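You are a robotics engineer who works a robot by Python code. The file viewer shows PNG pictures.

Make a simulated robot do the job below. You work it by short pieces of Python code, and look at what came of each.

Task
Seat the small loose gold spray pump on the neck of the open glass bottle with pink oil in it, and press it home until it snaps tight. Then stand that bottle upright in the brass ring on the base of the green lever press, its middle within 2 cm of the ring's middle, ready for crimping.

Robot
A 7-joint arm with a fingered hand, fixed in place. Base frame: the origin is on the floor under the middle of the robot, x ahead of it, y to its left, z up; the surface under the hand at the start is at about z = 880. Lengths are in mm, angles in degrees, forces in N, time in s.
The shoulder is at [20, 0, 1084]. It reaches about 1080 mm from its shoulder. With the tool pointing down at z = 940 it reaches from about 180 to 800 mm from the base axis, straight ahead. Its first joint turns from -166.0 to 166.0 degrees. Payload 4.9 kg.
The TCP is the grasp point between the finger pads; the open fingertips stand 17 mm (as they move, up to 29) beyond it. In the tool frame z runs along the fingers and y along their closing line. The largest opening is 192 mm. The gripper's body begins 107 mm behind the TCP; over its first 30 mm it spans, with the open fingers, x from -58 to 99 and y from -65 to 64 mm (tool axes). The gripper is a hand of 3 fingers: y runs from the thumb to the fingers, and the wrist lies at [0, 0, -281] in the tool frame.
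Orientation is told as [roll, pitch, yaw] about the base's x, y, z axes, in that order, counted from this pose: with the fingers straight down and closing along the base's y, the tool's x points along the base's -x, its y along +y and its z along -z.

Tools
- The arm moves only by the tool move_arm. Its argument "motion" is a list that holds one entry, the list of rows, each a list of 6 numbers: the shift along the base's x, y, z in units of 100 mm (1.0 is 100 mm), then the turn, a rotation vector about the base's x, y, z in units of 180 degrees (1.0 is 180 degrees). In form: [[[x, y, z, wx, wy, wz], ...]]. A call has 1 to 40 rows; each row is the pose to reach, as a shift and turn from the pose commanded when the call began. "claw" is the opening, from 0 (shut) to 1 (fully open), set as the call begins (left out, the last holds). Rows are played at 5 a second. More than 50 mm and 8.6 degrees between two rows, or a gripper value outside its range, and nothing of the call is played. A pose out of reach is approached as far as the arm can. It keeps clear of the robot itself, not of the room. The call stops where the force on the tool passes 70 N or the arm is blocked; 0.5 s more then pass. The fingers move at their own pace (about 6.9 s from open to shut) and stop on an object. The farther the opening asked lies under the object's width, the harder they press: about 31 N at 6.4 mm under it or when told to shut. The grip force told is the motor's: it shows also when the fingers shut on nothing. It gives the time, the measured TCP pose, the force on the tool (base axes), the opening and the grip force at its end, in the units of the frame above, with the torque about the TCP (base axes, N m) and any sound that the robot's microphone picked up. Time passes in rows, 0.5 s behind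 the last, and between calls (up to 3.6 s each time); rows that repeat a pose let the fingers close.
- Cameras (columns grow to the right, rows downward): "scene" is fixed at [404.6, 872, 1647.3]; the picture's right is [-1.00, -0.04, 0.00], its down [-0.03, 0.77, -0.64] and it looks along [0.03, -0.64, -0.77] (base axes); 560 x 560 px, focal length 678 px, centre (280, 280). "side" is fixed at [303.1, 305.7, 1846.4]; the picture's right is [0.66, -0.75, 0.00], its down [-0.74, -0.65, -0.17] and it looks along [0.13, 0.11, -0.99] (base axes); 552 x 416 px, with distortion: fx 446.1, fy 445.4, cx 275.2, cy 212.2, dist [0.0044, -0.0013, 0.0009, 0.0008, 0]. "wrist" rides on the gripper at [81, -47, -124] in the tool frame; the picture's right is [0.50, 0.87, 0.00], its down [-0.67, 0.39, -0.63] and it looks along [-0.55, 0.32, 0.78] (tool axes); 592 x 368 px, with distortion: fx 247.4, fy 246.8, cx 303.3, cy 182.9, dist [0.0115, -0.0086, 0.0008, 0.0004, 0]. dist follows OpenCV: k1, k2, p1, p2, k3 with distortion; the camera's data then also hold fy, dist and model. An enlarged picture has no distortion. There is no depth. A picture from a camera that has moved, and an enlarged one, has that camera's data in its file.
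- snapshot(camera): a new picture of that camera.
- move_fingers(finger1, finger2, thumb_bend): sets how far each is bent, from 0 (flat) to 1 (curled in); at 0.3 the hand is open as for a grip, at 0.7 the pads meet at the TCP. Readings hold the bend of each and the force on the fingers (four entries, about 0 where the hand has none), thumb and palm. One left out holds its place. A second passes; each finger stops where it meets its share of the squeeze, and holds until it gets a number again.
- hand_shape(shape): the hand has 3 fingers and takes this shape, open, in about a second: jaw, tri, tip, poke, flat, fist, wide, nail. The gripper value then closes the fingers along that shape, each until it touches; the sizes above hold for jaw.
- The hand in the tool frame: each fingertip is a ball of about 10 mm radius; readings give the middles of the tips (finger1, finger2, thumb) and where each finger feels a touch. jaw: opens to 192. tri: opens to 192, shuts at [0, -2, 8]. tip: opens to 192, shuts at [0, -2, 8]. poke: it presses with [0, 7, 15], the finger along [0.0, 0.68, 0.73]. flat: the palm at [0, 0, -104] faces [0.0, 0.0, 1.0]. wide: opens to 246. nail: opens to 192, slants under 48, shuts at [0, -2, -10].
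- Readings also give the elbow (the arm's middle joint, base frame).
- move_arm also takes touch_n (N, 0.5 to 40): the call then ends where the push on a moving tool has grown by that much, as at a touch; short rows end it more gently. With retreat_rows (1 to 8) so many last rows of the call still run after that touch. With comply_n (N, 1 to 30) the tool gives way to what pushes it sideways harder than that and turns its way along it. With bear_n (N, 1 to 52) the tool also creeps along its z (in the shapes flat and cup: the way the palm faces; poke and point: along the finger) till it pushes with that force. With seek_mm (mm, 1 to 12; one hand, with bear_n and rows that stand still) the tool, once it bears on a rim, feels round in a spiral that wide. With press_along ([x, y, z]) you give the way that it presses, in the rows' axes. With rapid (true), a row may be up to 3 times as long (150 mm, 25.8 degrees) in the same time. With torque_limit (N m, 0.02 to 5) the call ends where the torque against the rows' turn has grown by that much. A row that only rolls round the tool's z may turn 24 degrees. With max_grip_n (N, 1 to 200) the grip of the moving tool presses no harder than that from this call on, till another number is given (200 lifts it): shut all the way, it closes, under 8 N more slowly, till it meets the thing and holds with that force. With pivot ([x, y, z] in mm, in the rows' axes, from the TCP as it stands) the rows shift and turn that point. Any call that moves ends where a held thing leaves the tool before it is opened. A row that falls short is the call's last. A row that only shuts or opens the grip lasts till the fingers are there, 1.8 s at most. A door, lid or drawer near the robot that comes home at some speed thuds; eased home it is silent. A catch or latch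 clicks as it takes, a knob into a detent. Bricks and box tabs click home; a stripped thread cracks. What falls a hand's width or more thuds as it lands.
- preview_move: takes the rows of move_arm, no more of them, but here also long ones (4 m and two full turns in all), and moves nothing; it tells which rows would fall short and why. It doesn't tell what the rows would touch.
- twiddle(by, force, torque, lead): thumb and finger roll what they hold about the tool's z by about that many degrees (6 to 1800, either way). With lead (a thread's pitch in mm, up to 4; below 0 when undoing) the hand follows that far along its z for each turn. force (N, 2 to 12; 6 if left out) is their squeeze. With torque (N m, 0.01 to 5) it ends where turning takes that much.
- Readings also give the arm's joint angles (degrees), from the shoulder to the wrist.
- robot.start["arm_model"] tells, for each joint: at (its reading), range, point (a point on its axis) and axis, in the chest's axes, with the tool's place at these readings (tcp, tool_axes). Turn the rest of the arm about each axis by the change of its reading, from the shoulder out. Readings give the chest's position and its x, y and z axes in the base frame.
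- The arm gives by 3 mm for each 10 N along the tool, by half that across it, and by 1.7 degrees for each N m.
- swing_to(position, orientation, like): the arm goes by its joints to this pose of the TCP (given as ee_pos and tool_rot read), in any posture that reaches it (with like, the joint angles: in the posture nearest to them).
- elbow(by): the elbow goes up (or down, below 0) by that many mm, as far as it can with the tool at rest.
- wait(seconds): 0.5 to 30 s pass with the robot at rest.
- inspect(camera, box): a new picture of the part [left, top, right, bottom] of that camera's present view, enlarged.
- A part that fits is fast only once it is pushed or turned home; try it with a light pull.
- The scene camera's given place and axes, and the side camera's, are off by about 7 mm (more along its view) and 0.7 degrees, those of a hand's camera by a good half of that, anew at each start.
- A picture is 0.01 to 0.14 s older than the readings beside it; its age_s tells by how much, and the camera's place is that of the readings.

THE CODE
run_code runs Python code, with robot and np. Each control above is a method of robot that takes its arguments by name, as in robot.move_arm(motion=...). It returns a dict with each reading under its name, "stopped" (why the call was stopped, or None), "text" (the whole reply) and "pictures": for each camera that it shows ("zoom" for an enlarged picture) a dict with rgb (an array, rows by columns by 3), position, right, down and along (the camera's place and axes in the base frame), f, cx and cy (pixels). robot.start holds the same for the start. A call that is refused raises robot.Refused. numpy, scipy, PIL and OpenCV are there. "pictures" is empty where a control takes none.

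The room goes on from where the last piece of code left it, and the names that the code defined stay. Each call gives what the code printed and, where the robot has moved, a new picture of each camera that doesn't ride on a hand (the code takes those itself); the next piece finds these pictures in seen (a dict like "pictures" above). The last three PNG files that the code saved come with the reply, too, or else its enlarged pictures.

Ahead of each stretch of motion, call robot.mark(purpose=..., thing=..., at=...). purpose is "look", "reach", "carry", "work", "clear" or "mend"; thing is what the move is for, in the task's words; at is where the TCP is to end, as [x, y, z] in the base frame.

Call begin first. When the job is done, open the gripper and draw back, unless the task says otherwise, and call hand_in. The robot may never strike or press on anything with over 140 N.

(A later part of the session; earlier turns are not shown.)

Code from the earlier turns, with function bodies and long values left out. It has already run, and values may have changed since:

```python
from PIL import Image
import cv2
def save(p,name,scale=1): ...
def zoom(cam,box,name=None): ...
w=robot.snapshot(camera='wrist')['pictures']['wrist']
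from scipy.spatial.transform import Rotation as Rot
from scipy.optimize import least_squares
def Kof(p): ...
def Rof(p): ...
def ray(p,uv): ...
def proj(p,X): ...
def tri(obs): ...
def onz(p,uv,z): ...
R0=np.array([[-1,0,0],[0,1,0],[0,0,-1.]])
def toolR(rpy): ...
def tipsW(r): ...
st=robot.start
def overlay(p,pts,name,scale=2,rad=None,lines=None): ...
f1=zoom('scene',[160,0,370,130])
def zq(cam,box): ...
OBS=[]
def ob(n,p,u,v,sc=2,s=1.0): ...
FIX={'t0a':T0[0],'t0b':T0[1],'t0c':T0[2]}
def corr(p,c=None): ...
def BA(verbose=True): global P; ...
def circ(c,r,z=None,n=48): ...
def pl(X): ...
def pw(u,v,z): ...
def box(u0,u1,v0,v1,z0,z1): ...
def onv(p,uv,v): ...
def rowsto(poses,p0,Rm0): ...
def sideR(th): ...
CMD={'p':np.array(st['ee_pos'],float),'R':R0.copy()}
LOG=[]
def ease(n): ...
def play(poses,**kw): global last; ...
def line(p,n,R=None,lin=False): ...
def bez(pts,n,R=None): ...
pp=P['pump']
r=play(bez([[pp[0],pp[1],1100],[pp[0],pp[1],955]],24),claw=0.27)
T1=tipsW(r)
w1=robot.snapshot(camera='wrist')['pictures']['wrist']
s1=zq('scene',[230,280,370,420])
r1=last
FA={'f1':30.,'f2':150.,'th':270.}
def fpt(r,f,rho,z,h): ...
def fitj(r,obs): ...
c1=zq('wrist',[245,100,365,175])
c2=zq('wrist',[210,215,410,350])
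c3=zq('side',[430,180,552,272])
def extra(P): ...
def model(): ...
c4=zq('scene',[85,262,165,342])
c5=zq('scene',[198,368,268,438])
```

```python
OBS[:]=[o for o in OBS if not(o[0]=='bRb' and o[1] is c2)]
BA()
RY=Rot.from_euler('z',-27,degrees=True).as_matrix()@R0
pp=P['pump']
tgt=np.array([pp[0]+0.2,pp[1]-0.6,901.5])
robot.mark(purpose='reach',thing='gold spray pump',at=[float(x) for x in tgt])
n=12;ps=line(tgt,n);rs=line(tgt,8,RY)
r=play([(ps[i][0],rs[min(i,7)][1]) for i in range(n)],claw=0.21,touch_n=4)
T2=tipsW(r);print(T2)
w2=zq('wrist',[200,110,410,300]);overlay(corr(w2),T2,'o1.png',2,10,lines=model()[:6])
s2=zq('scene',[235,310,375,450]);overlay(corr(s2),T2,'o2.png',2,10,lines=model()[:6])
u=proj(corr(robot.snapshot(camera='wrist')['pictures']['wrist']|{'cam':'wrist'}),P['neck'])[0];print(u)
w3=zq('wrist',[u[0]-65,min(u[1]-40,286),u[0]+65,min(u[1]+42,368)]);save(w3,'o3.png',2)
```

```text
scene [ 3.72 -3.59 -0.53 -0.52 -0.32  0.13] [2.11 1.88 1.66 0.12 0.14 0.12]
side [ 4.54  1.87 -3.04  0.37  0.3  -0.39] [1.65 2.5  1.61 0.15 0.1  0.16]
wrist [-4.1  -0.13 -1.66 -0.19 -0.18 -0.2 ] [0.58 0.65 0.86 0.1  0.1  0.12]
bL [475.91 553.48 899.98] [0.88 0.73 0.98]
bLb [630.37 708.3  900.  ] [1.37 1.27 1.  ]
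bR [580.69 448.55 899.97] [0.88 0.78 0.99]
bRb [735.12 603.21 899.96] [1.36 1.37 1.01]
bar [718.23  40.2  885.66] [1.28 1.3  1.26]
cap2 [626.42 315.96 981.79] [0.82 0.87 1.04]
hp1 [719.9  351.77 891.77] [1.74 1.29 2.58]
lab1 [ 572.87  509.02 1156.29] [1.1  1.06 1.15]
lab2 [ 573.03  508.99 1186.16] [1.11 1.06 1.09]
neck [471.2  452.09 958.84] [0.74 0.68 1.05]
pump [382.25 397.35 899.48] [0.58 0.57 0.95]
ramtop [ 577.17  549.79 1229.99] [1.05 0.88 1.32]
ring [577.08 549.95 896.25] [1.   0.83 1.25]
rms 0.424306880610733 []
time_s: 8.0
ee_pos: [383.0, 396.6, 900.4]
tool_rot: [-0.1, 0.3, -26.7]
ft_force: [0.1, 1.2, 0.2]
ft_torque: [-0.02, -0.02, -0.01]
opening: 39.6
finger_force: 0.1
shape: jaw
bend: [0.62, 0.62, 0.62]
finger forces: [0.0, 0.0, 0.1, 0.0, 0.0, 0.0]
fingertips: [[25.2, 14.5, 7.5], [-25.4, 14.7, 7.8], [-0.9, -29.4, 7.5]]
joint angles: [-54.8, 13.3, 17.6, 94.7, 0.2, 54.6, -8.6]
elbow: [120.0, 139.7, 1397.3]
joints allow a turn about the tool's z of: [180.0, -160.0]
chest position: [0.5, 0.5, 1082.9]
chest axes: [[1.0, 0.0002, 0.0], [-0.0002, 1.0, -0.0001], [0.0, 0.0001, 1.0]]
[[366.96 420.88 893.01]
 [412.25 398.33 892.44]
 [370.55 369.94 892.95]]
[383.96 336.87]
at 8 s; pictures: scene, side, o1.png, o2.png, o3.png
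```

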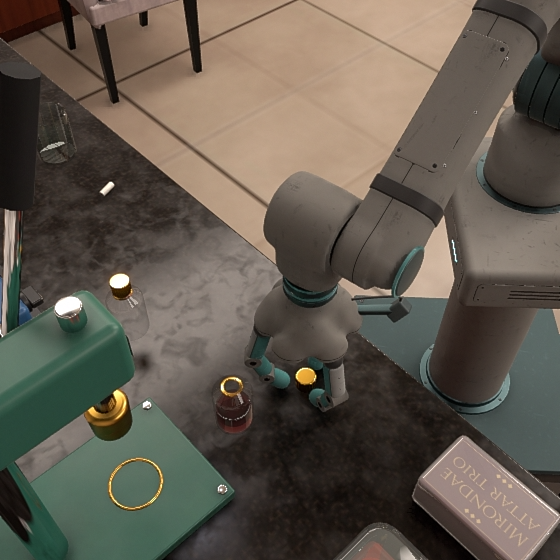

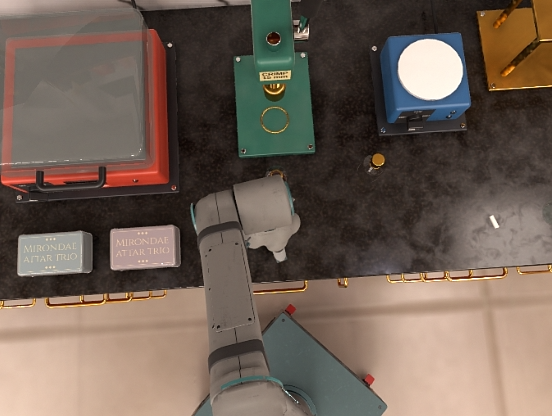

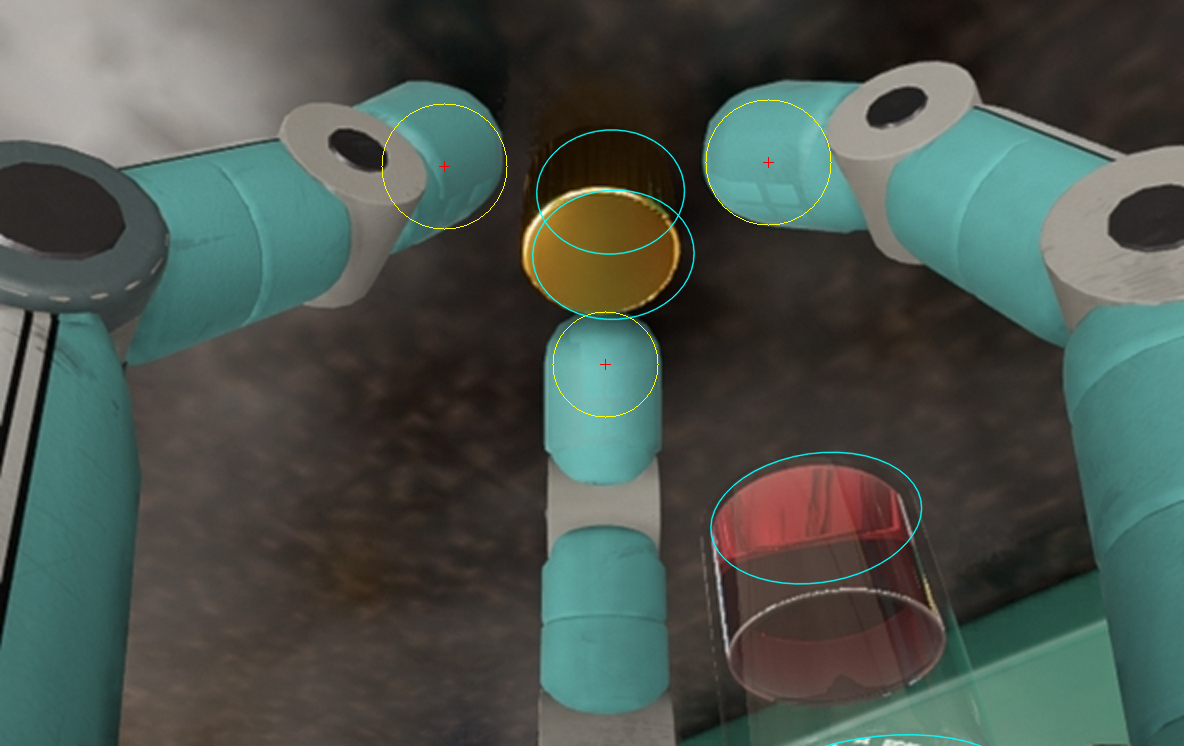

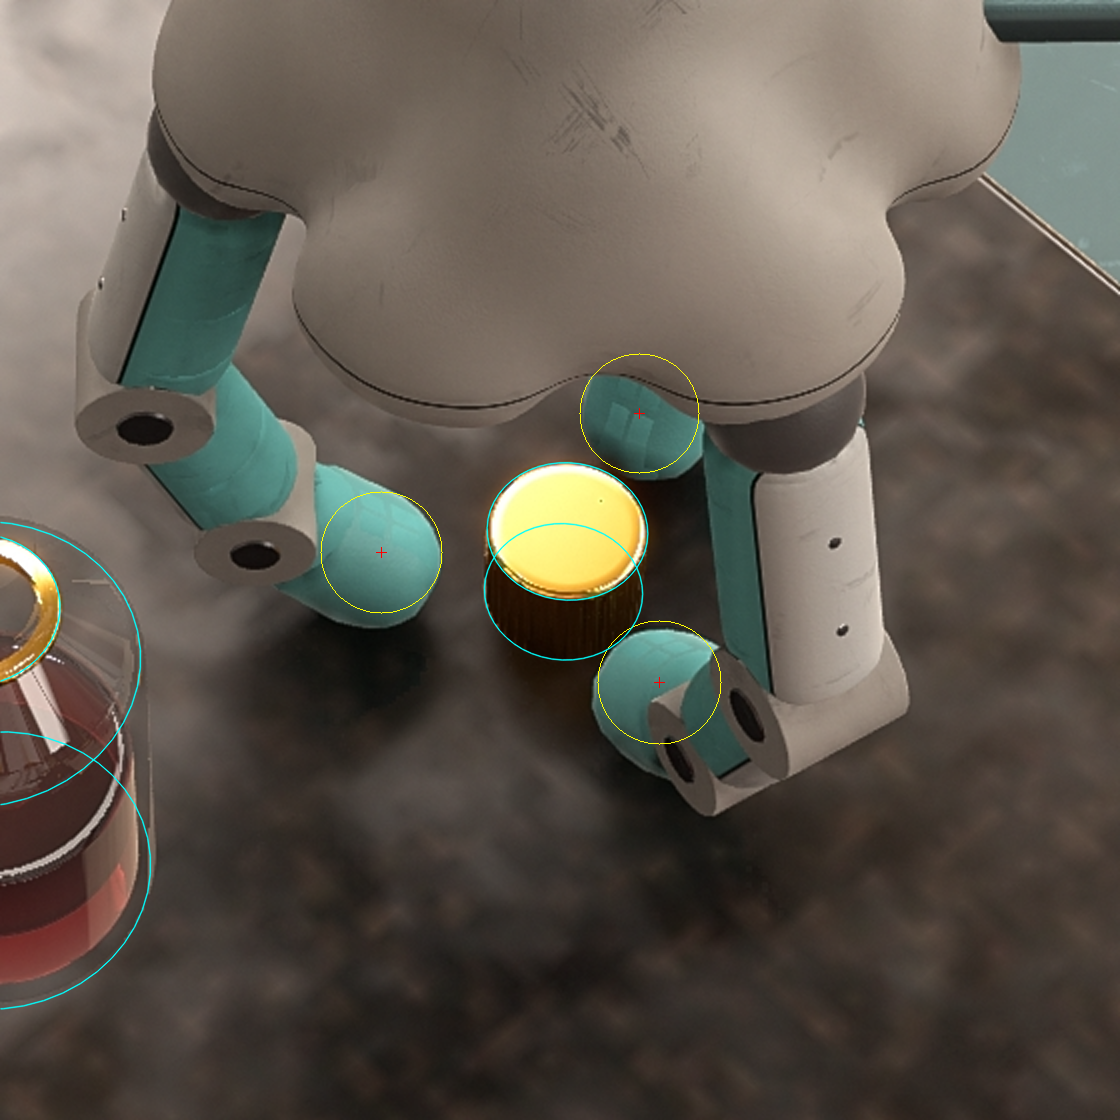

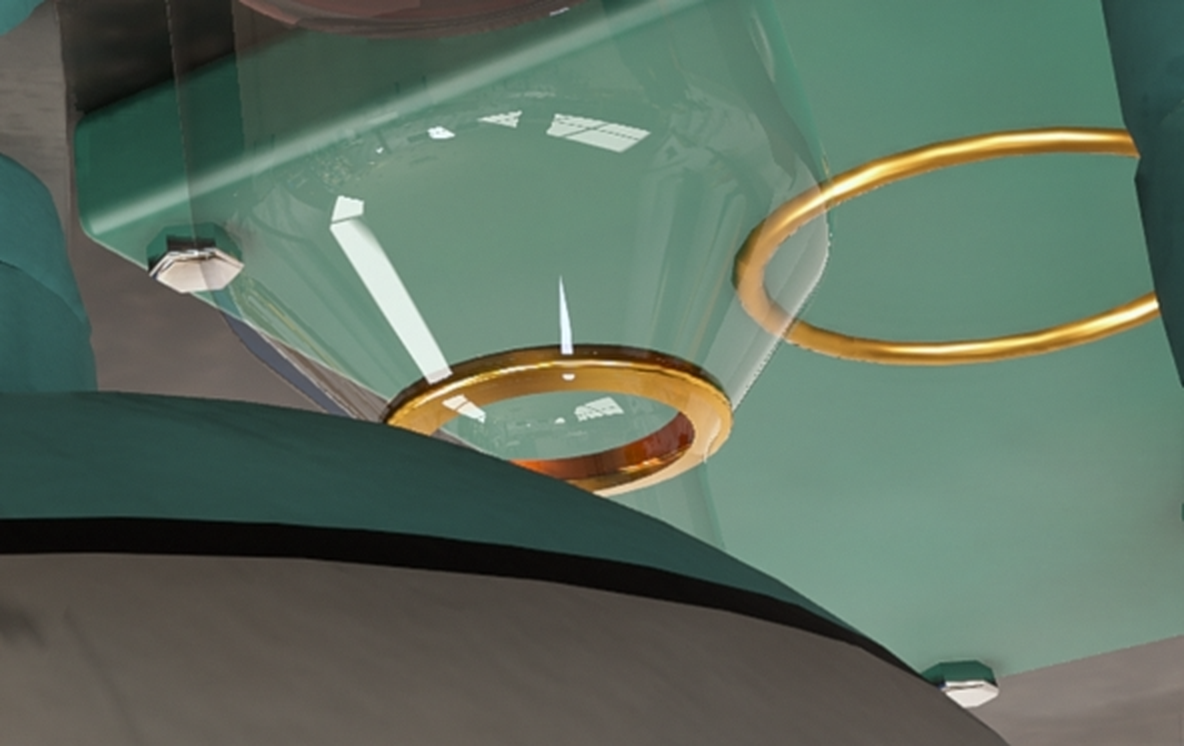

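```python
robot.mark(purpose='reach',thing='gold spray pump',at=[float(x) for x in CMD['p']])
r=play([(CMD['p'],CMD['R'])]*2,claw=0.0)
T3=tipsW(r);print(T3,T3.mean(0))
w4=zq('wrist',[245,125,365,215]);overlay(corr(w4),T3,'o1.png',2,10)
s3=zq('scene',[260,335,350,425]);overlay(corr(s3),T3,'o2.png',2,10,lines=model()[:2])
```

```text
time_s: 9.6
ee_pos: [383.1, 396.7, 900.5]
tool_rot: [-0.1, 0.3, -26.7]
ft_force: [0.3, 0.3, 0.1]
mean force: [-0.07, -0.13, 0.09]
ft_torque: [-0.04, 0.0, 0.01]
opening: 22.4
finger_force: 31.0
shape: jaw
bend: [0.67, 0.66, 0.65]
finger forces: [27.1, 28.7, 0.0, 0.0, 27.8, 0.0]
fingertips: [[15.6, 9.3, 5.3], [-17.6, 9.9, 7.0], [0.1, -18.0, 6.2]]
touch: [[9.8, 7.2, 6.2], [-11.7, 5.9, 6.5], [-0.9, -11.8, 5.6]]
joint angles: [-54.8, 13.2, 17.6, 94.7, 0.2, 54.6, -8.6]
elbow: [117.3, 136.2, 1392.5]
joints allow a turn about the tool's z of: [180.0, -160.0]
chest position: [0.5, 0.5, 1082.9]
chest axes: [[1.0, 0.0002, 0.0], [-0.0002, 1.0, -0.0001], [0.0, 0.0001, 1.0]]
[[373.31 412.02 895.27]
 [403.23 397.64 893.39]
 [374.89 380.67 894.33]] [383.81 396.78 894.33]
at 10 s; pictures: scene, side, o1.png, o2.png
```

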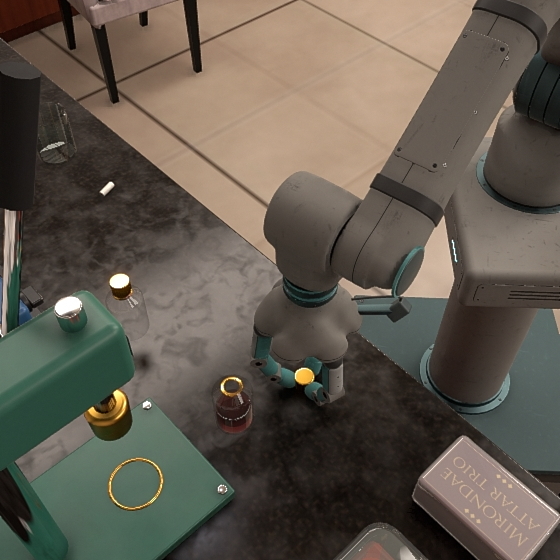

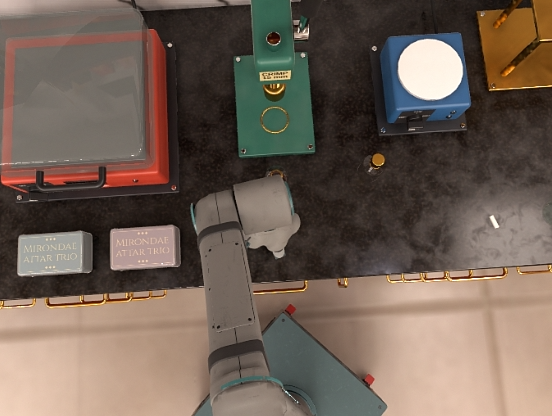

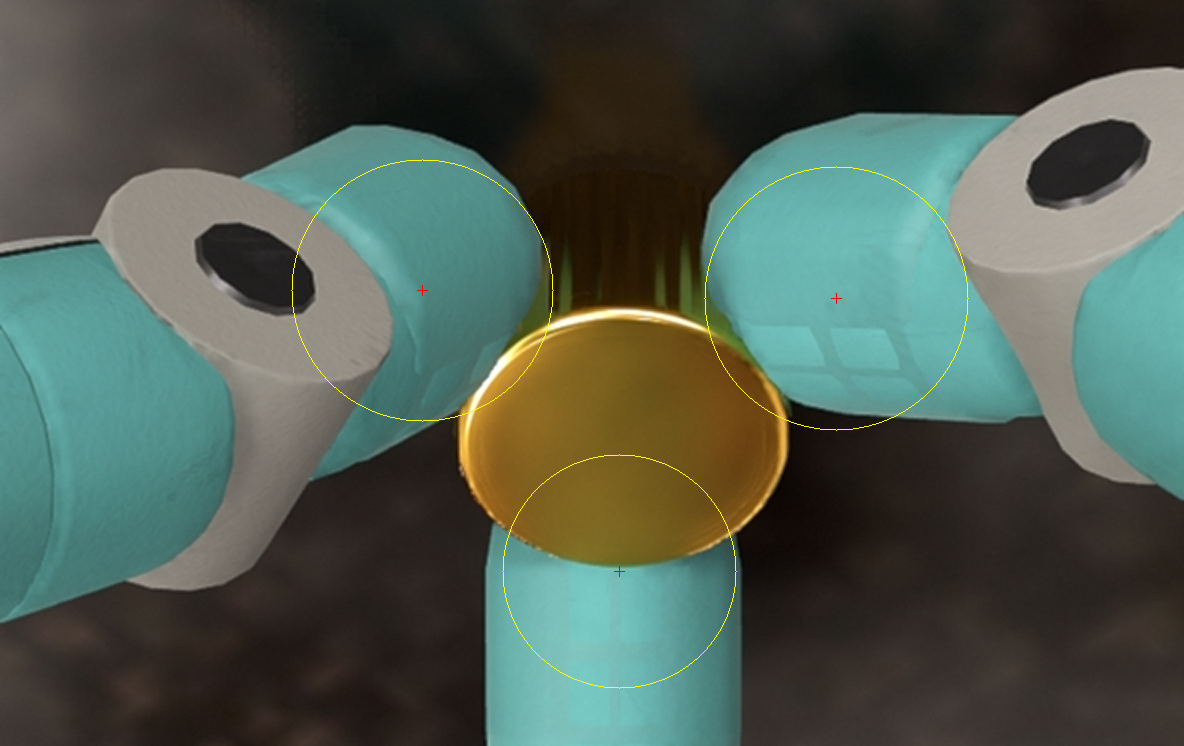

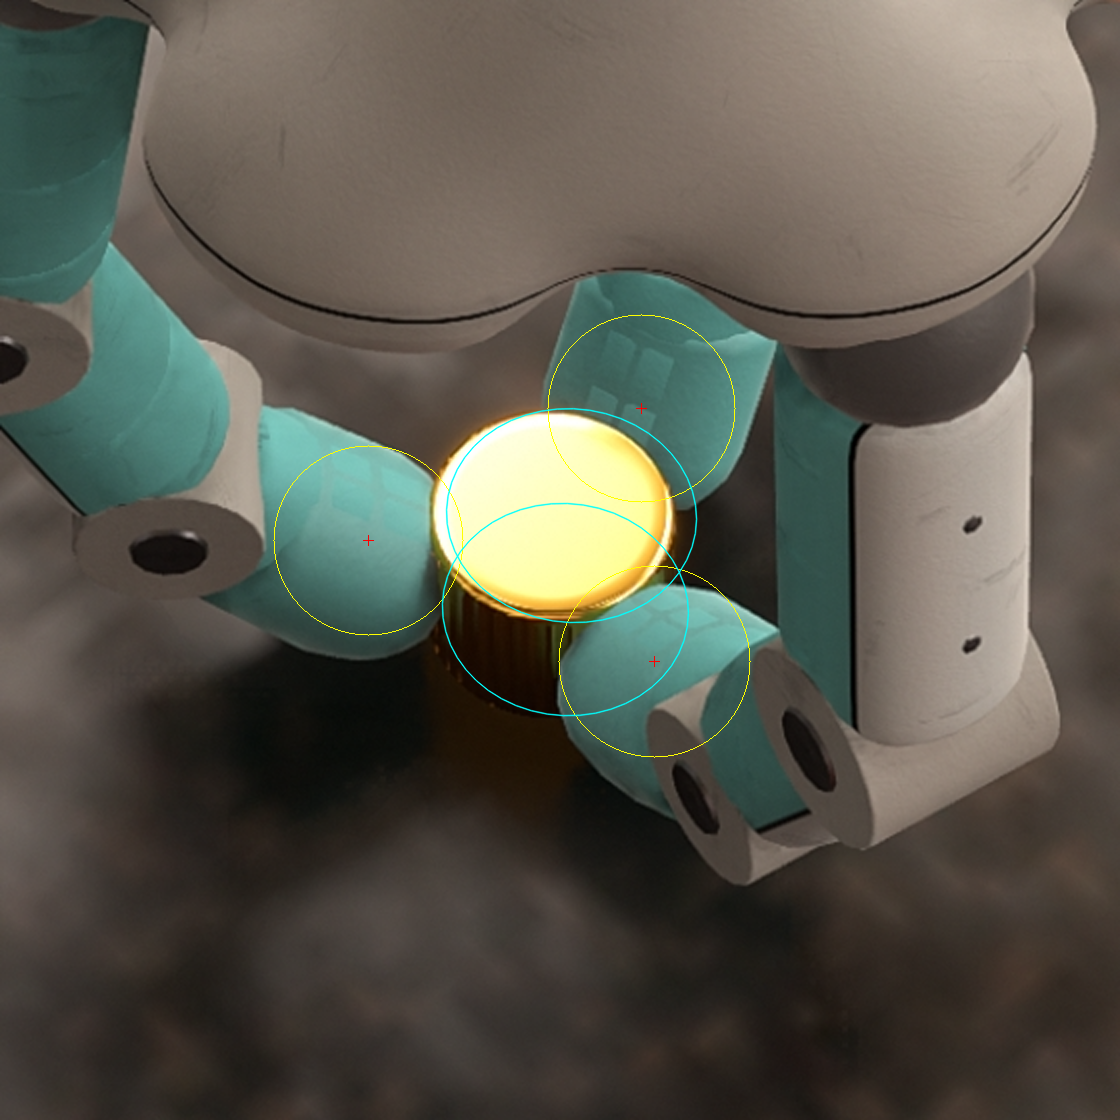

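```python
r3=last
nk=P['neck'];c=CMD['p']
tgt=np.array([nk[0]-1.3,nk[1]-0.4,1010.])
ps=bez([[c[0],c[1],1010],[c[0],c[1],1045],[tgt[0],tgt[1],1050],tgt],15)
for p,_ in ps: print(p,np.linalg.norm(p[:2]-nk[:2]).round(1))
robot.mark(purpose='carry',thing='gold spray pump',at=[float(tgt[0]),float(tgt[1]),984.])
r=play(ps)
T4=tipsW(r);print(T4,T4.mean(0))
w5=zq('wrist',[245,100,365,215]);save(w5,'o1.png',2)
s4=zq('scene',[185,335,275,425]);save(s4,'o2.png',2)
w6=zq('wrist',[245,125,365,215]);save(w6,'o3.png',2)
```

```text
[382.45 396.75 906.19] 104.6
[382.48 396.76 919.45] 104.6
[382.73 396.92 939.07] 104.3
[383.84 397.62 961.97] 102.9
[386.89 399.54 984.93] 99.3
[ 393.14  403.46 1005.15] 92.0
[ 403.3   409.85 1020.68] 80.0
[ 416.96  418.43 1030.55] 63.8
[ 432.38  428.12 1034.69] 45.6
[ 447.01  437.31 1033.83] 28.3
[ 458.51  444.54 1029.31] 14.8
[ 465.7   449.06 1022.86] 6.3
[ 468.97  451.11 1016.42] 2.4
[ 469.83  451.65 1011.72] 1.4
[ 469.9   451.69 1010.  ] 1.4
time_s: 12.9
ee_pos: [468.6, 451.9, 1011.5]
tool_rot: [-0.1, 0.3, -26.7]
ft_force: [-0.4, -0.3, 0.4]
ft_torque: [-0.02, 0.0, 0.01]
opening: 22.4
finger_force: 30.9
shape: jaw
bend: [0.67, 0.66, 0.65]
finger forces: [26.7, 30.3, 0.0, 0.1, 28.0, 0.1]
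fingertips: [[15.6, 9.3, 5.3], [-17.3, 8.9, 6.7], [0.1, -18.0, 6.2]]
touch: [[9.8, 6.6, 5.6], [-11.9, 6.5, 7.7], [-1.1, -12.2, 6.1]]
joint angles: [-51.3, 26.9, 8.5, 70.7, 0.2, 74.1, -12.0]
elbow: [158.0, 170.1, 1369.3]
joints allow a turn about the tool's z of: [180.0, -160.0]
chest position: [0.6, 0.5, 1082.9]
chest axes: [[1.0, 0.0002, -0.0001], [-0.0002, 1.0, -0.0001], [0.0001, 0.0001, 1.0]]
[[ 458.81  467.22 1006.27]
 [ 488.02  452.08 1004.69]
 [ 460.39  435.87 1005.33]] [ 469.07  451.72 1005.43]
at 13 s; pictures: scene, side, o1.png, o2.png, o3.png
```

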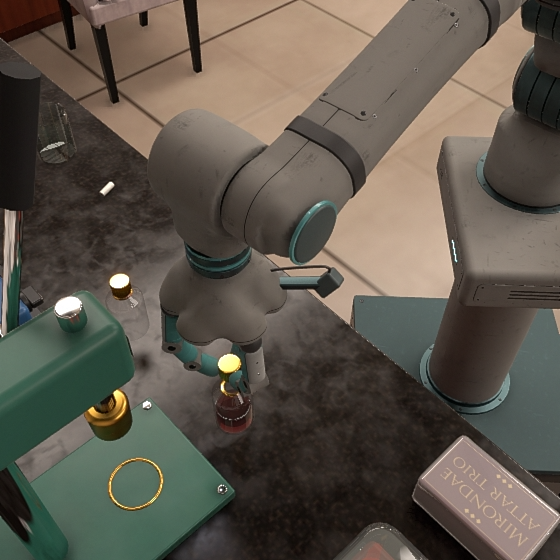

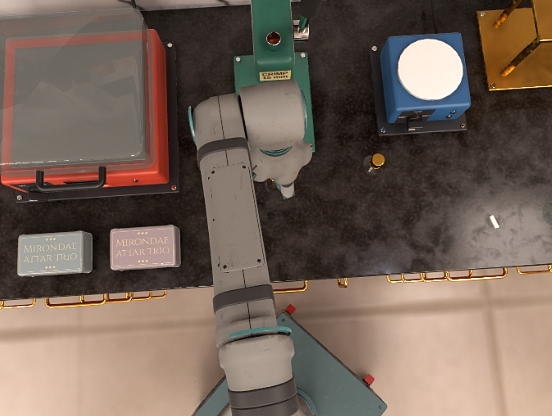

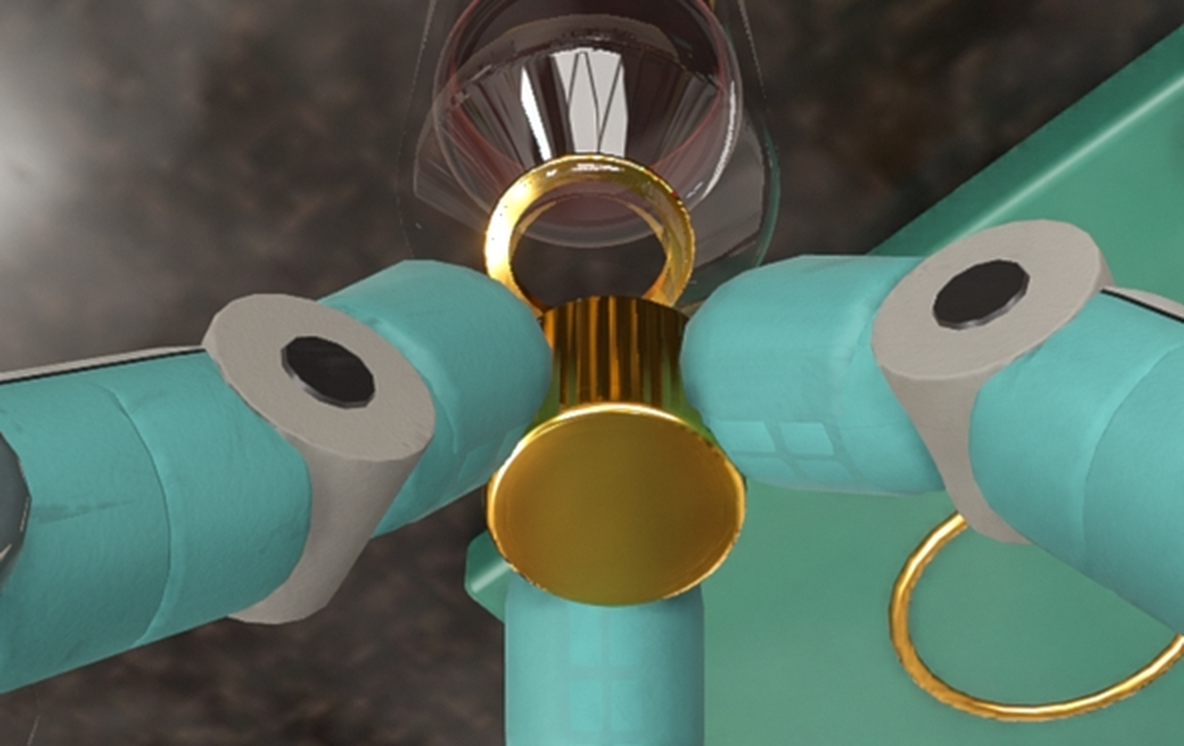

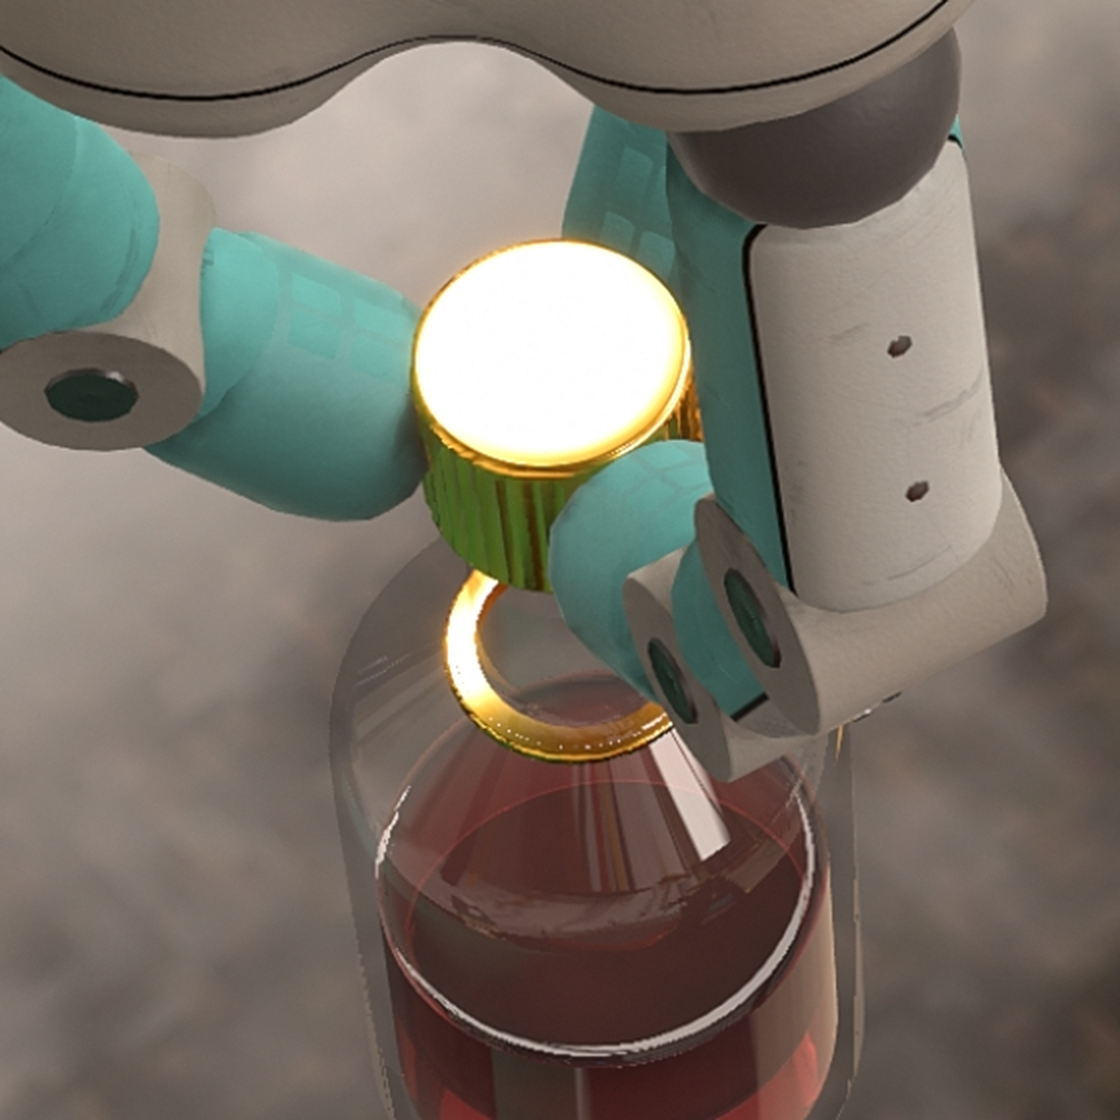

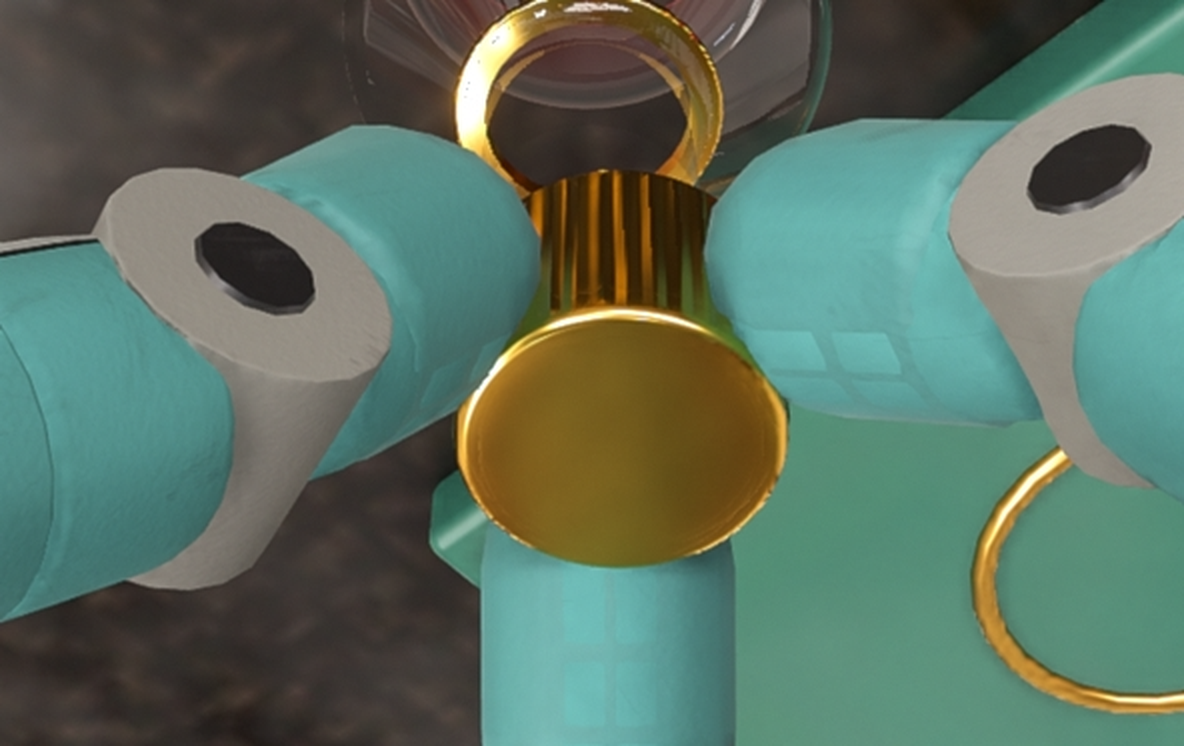

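```python
def circ3(c,n,r,N=720):
    n=np.array(n,float);n/=np.linalg.norm(n);a=np.cross(n,[0,1,0]);a/=np.linalg.norm(a);b=np.cross(n,a)
    t=np.linspace(0,2*np.pi,N+1)[:,None];return c+r*(np.cos(t)*a+np.sin(t)*b)
def cdist(p,C,pts):
    u=proj(p,C).astype(np.float32)[:,None,:];k=np.dot(C[0]-p['position'],p['along'])/p['f']
    return np.array([cv2.pointPolygonTest(u,(float(q[0])/2,float(q[1])/2),True) for q in pts])*k
def edgepts(p,c,rx,ry,angs,mode):
    im=cv2.resize(np.ascontiguousarray(p['rgb']).astype(np.uint8),None,fx=2,fy=2,interpolation=cv2.INTER_CUBIC).astype(float)
    from scipy.ndimage import map_coordinates,gaussian_filter
    g=gaussian_filter(im[...,0]-(0.8*im[...,2] if mode=='gold' else 0),1.2);out=[]
    for a in np.radians(angs):
        s=np.linspace(.93,1.08,80);x=c[0]+rx*s*np.cos(a);y=c[1]+ry*s*np.sin(a)
        v=map_coordinates(g,[y-.5,x-.5],order=1);i=np.argmin(np.gradient(v));out.append((x[i],y[i]))
    return out
W5,W6,S4,C5=corr(w5),corr(w6),corr(s4),corr(c5)
colW=edgepts(w5,(589.5,248),104.5,94,np.arange(155,390,10),'gold')
colS=edgepts(c5,(539,297),175,153,np.arange(0,360,10),'gold')
s=least_squares(lambda x:np.r_[cdist(W5,circ3(x[:3],[0,0,1],x[3]),colW),cdist(C5,circ3(x[:3],[0,0,1],x[3]),colS)],[*P['neck'],13],diff_step=1e-4,loss='soft_l1',f_scale=.2)
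col=s.x[:3];print('collar',s.x,np.abs(s.fun).mean())
topW=edgepts(w6,(623.5,436),164.5,130,np.arange(0,360,10),'gold')
topS=[(414,365),(691,345),(558,239),(545,473),(452,276),(655,274),(448,440),(650,438)]
botW=[(612,170),(530,195),(712,195),(570,176),(670,177)]
botS=[(425,495),(440,540),(475,572),(540,591)]
def rs(x):
    n=np.array([x[3]-1,x[4]-1,1.]);n/=np.linalg.norm(n);c=x[:3]
    T=circ3(c,n,x[5]);B=circ3(c-n*x[6],n,x[5]+.25)
    return np.r_[cdist(W6,T,topW)*.5,cdist(S4,T,topS),cdist(W6,B,botW),cdist(S4,B,botS),(x[6]-18)*.5]
s=least_squares(rs,[470,452,1011,1,1,12.7,18],diff_step=1e-4,loss='soft_l1',f_scale=.2)
x=s.x;n=np.array([x[3]-1,x[4]-1,1.]);n/=np.linalg.norm(n);ptop=x[:3];pbot=ptop-n*x[6];pn=n
print('pump top',ptop,'bot',pbot,'tilt deg',np.degrees(n[:2]),x[5:],np.abs(s.fun).mean())
L=[circ3(ptop,n,x[5]),circ3(pbot,n,x[5]+.25),circ(col,13),circ(col,9.7,979)]
overlay(W5,None,'o1.png',2,lines=L);overlay(S4,None,'o2.png',2,lines=L)
im=np.asarray(c5['rgb']).astype(float)[:200,150:400];im=np.clip((im-65)*3.5,0,255).astype(np.uint8);Image.fromarray(im).resize((1000,800),Image.LANCZOS).save('o3.png')
for z in (970,975,980): 
    u=proj(C5,circ(col,9.7,z));print(z,(u[:,1].min())*4,u[:,1].max()*4)
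```

```text
collar [471.31 451.06 956.86  12.91] 0.35486854541708635
pump top [ 471.86  453.   1009.74] bot [471.81 453.03 990.48] tilt deg [ 0.13 -0.1 ] [12.6  19.26] 0.2450925727567787
970 169.33043195333175 626.2935120158468
975 95.47058150699877 553.4855425562546
980 20.896010319832385 479.9616845292576
at 13 s; pictures: o1.png, o2.png, o3.png
```

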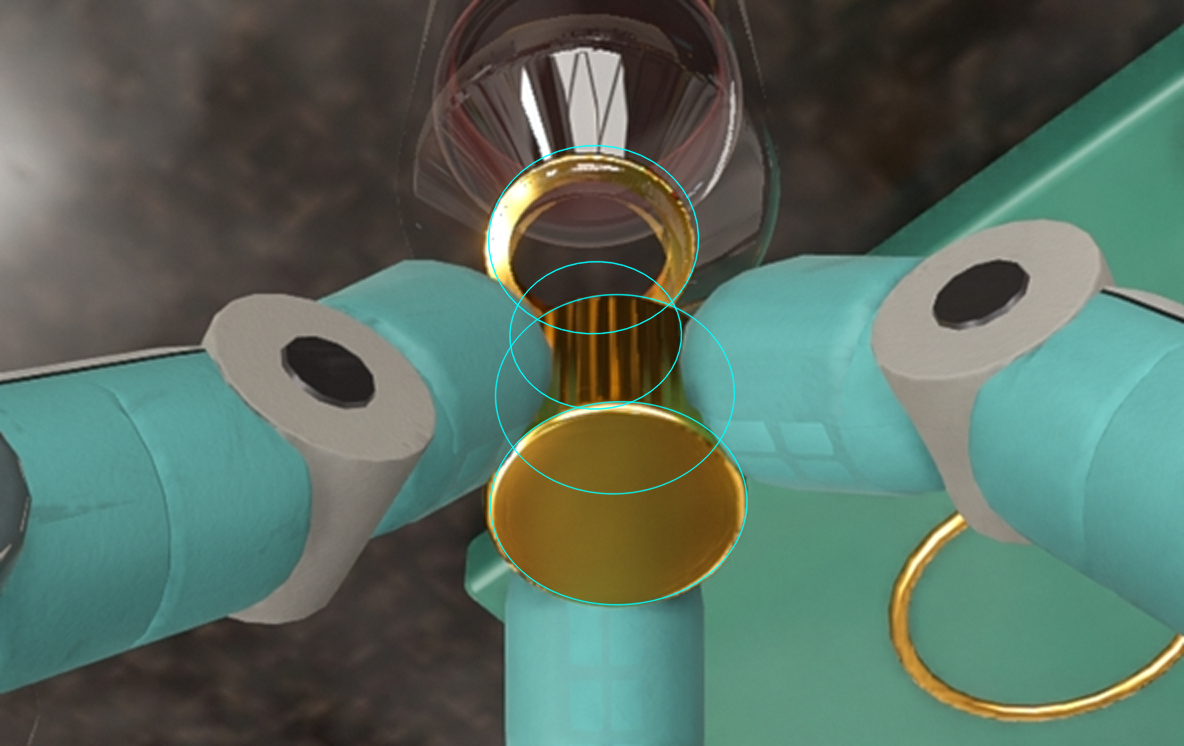

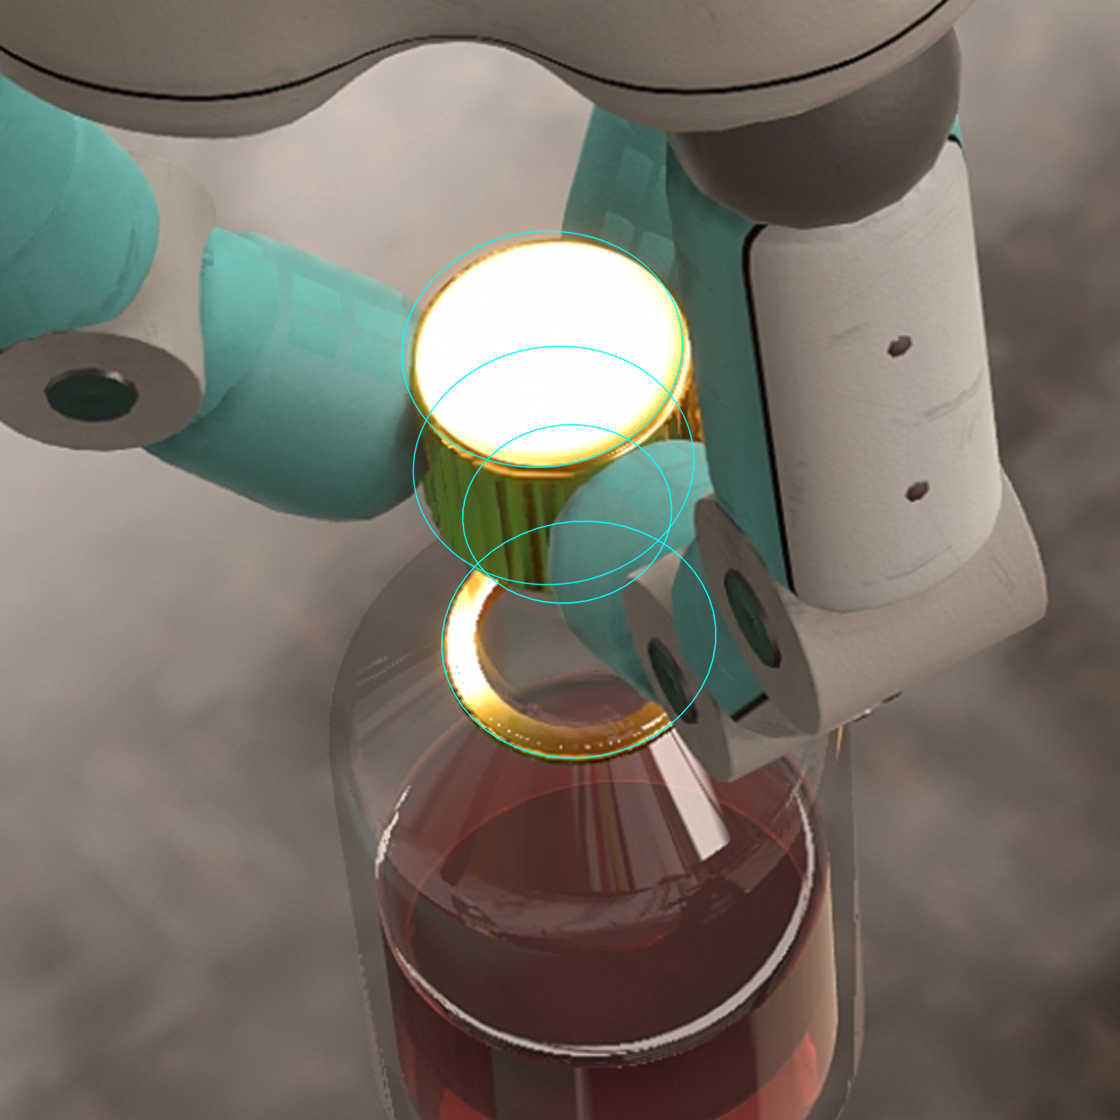

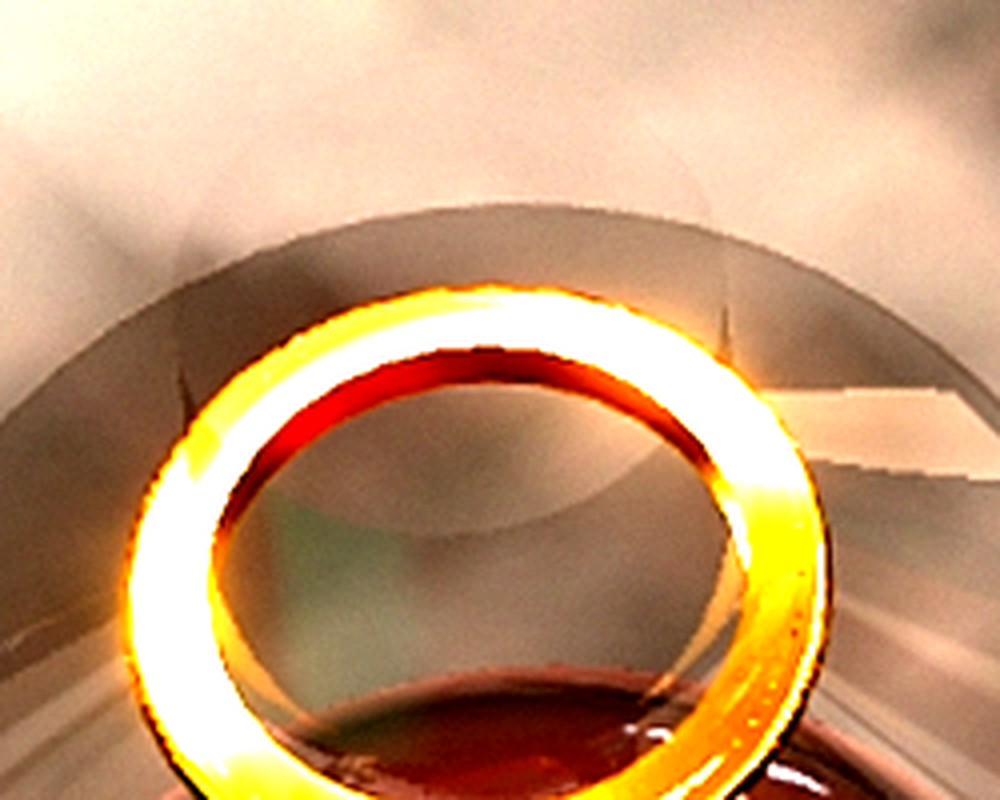

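```python
def centre_on(p,pts,z,c0,r0):
    s=least_squares(lambda x:cdist(p,circ3(np.array([x[0],x[1],z]),[0,0,1],x[2]),pts),[c0[0],c0[1],r0],diff_step=1e-4,loss='soft_l1',f_scale=.2);return s.x
for zc,zp in [(957.5,1009.5),(957.5,1010.5),(957.5,1011.5)]:
    a=centre_on(W5,colW,zc,col,13);b=centre_on(W6,topW,zp,ptop,12.6)
    c=centre_on(C5,colS,zc,col,13);d=centre_on(S4,topS,zp,ptop,12.6)
    print(zc,zp,'wrist',a,b,(b-a)[:2],'scene',c,d,(d-c)[:2])
print('bottom',centre_on(W6,botW,991.5,ptop,12.8),centre_on(S4,botS,991.5,ptop,12.8))
```

```text
957.5 1009.5 wrist [472.27 450.57  13.08] [472.39 452.76  12.63] [0.12 2.19] scene [471.06 451.57  12.99] [470.94 453.57  12.54] [-0.12  2.  ]
957.5 1010.5 wrist [472.27 450.57  13.08] [471.62 452.68  12.53] [-0.65  2.11] scene [471.06 451.57  12.99] [470.83 454.22  12.52] [-0.23  2.65]
957.5 1011.5 wrist [472.27 450.57  13.08] [470.85 452.61  12.43] [-1.42  2.04] scene [471.06 451.57  12.99] [470.72 454.87  12.5 ] [-0.34  3.3 ]
bottom [471.14 452.72  12.69] [471.83 455.7   11.47]
at 13 s; pictures: none, as the robot has not moved
```

```python
tgt=CMD['p']+[0.1,-2.15,-9.5]
r=play(line(tgt,4))
w7=zq('wrist',[245,115,365,205]);s5=zq('scene',[190,335,280,425])
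save(w7,'o1.png',2);save(s5,'o2.png',2)
```

```text
time_s: 13.9
ee_pos: [468.5, 450.6, 1000.4]
tool_rot: [-0.1, 0.3, -26.7]
ft_force: [0.3, -0.5, -1.0]
ft_torque: [0.02, -0.02, -0.02]
opening: 22.4
finger_force: 31.3
shape: jaw
bend: [0.67, 0.66, 0.65]
finger forces: [26.6, 30.2, 0.1, 0.0, 28.1, 0.0]
fingertips: [[15.6, 9.3, 5.3], [-17.3, 8.9, 6.7], [0.1, -18.0, 6.2]]
touch: [[10.2, 7.1, 5.9], [-12.5, 5.8, 6.7], [-1.4, -11.7, 5.9]]
joint angles: [-51.1, 26.7, 9.0, 71.5, 0.2, 72.9, -12.2]
elbow: [157.0, 167.9, 1367.7]
joints allow a turn about the tool's z of: [180.0, -160.0]
chest position: [0.6, 0.5, 1082.9]
chest axes: [[1.0, 0.0002, -0.0001], [-0.0002, 1.0, -0.0001], [0.0001, 0.0001, 1.0]]
at 14 s; pictures: scene, side, o1.png, o2.png
```

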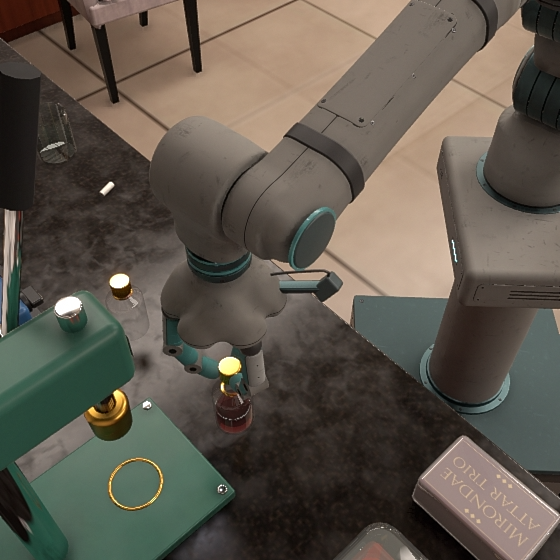

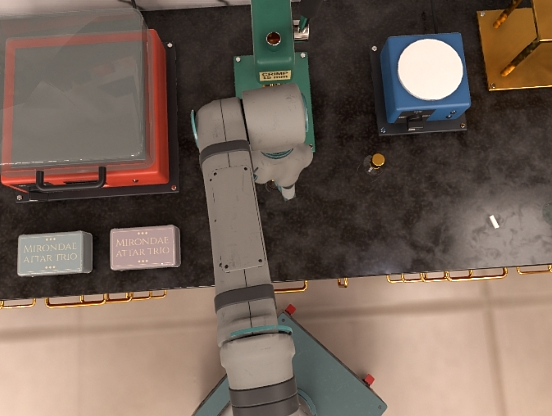

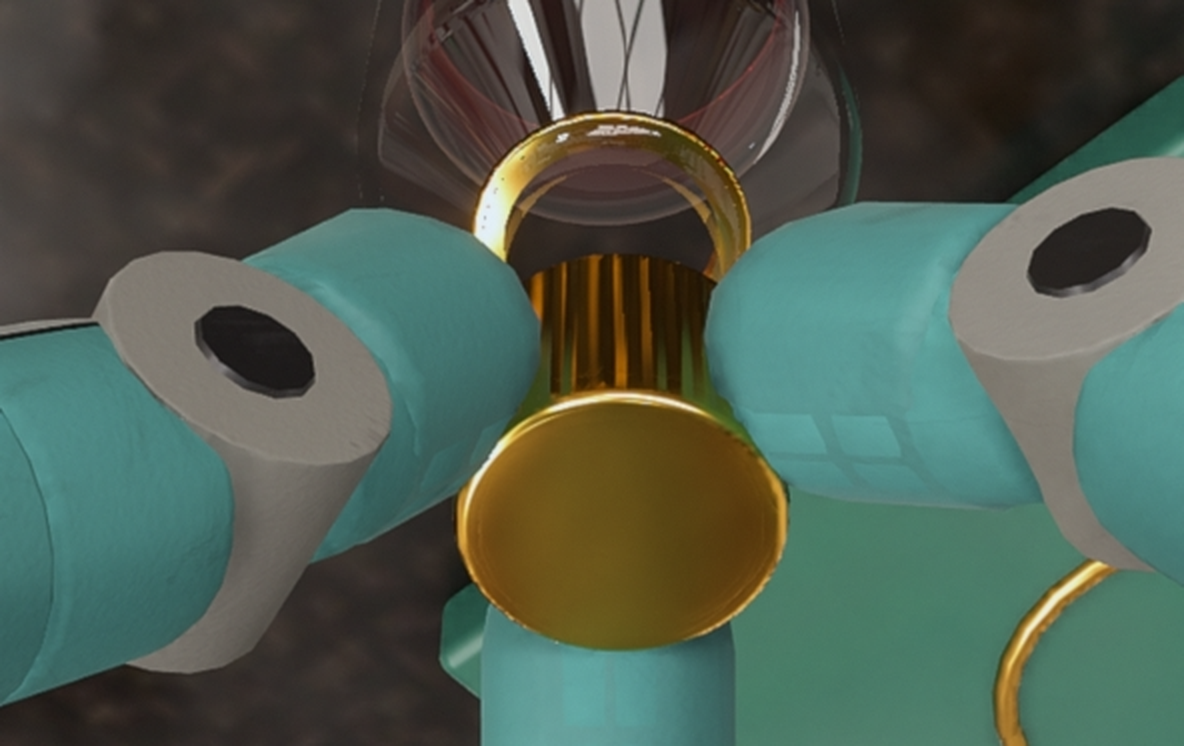

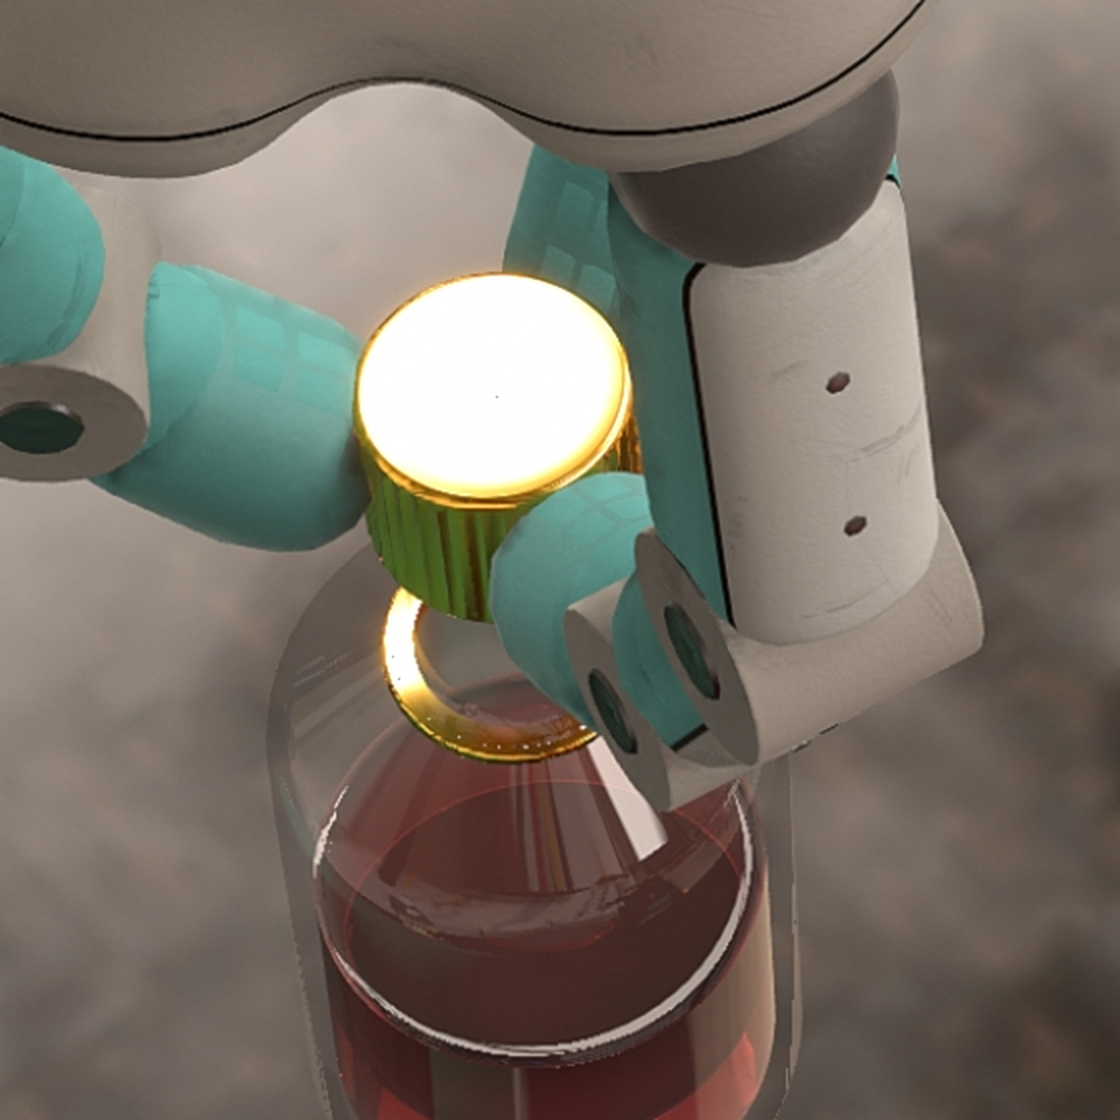

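```python
W7,S5=corr(w7),corr(s5)
colW7=edgepts(w7,(612.5,231),138.5,121,np.arange(185,360,8),'gold')
topW7=edgepts(w7,(623,519),164.5,130,np.arange(0,360,10),'gold')
topS5=[(356,398),(631,378),(499,272),(487,504),(394,309),(595,307),(391,471),(590,469)]
for zc,zp in [(957.5,998.5),(957.5,999.5),(957.5,1000.5)]:
    a=centre_on(W7,colW7,zc,col,13);b=centre_on(W7,topW7,zp,ptop,12.6)
    c=centre_on(C5,colS,zc,col,13);d=centre_on(S5,topS5,zp,ptop,12.6)
    print(zc,zp,'wrist',a,b,(b-a)[:2],'scene',c,d,(d-c)[:2])
```

```text
957.5 998.5 wrist [470.32 450.83  13.16] [472.16 451.14  12.84] [1.84 0.31] scene [471.06 451.57  12.99] [471.53 449.86  12.57] [ 0.47 -1.71]
957.5 999.5 wrist [470.32 450.83  13.16] [471.39 451.06  12.73] [1.07 0.24] scene [471.06 451.57  12.99] [471.42 450.5   12.55] [ 0.36 -1.07]
957.5 1000.5 wrist [470.32 450.83  13.16] [470.62 450.99  12.63] [0.3  0.16] scene [471.06 451.57  12.99] [471.31 451.14  12.54] [ 0.25 -0.43]
at 14 s; pictures: none, as the robot has not moved
```

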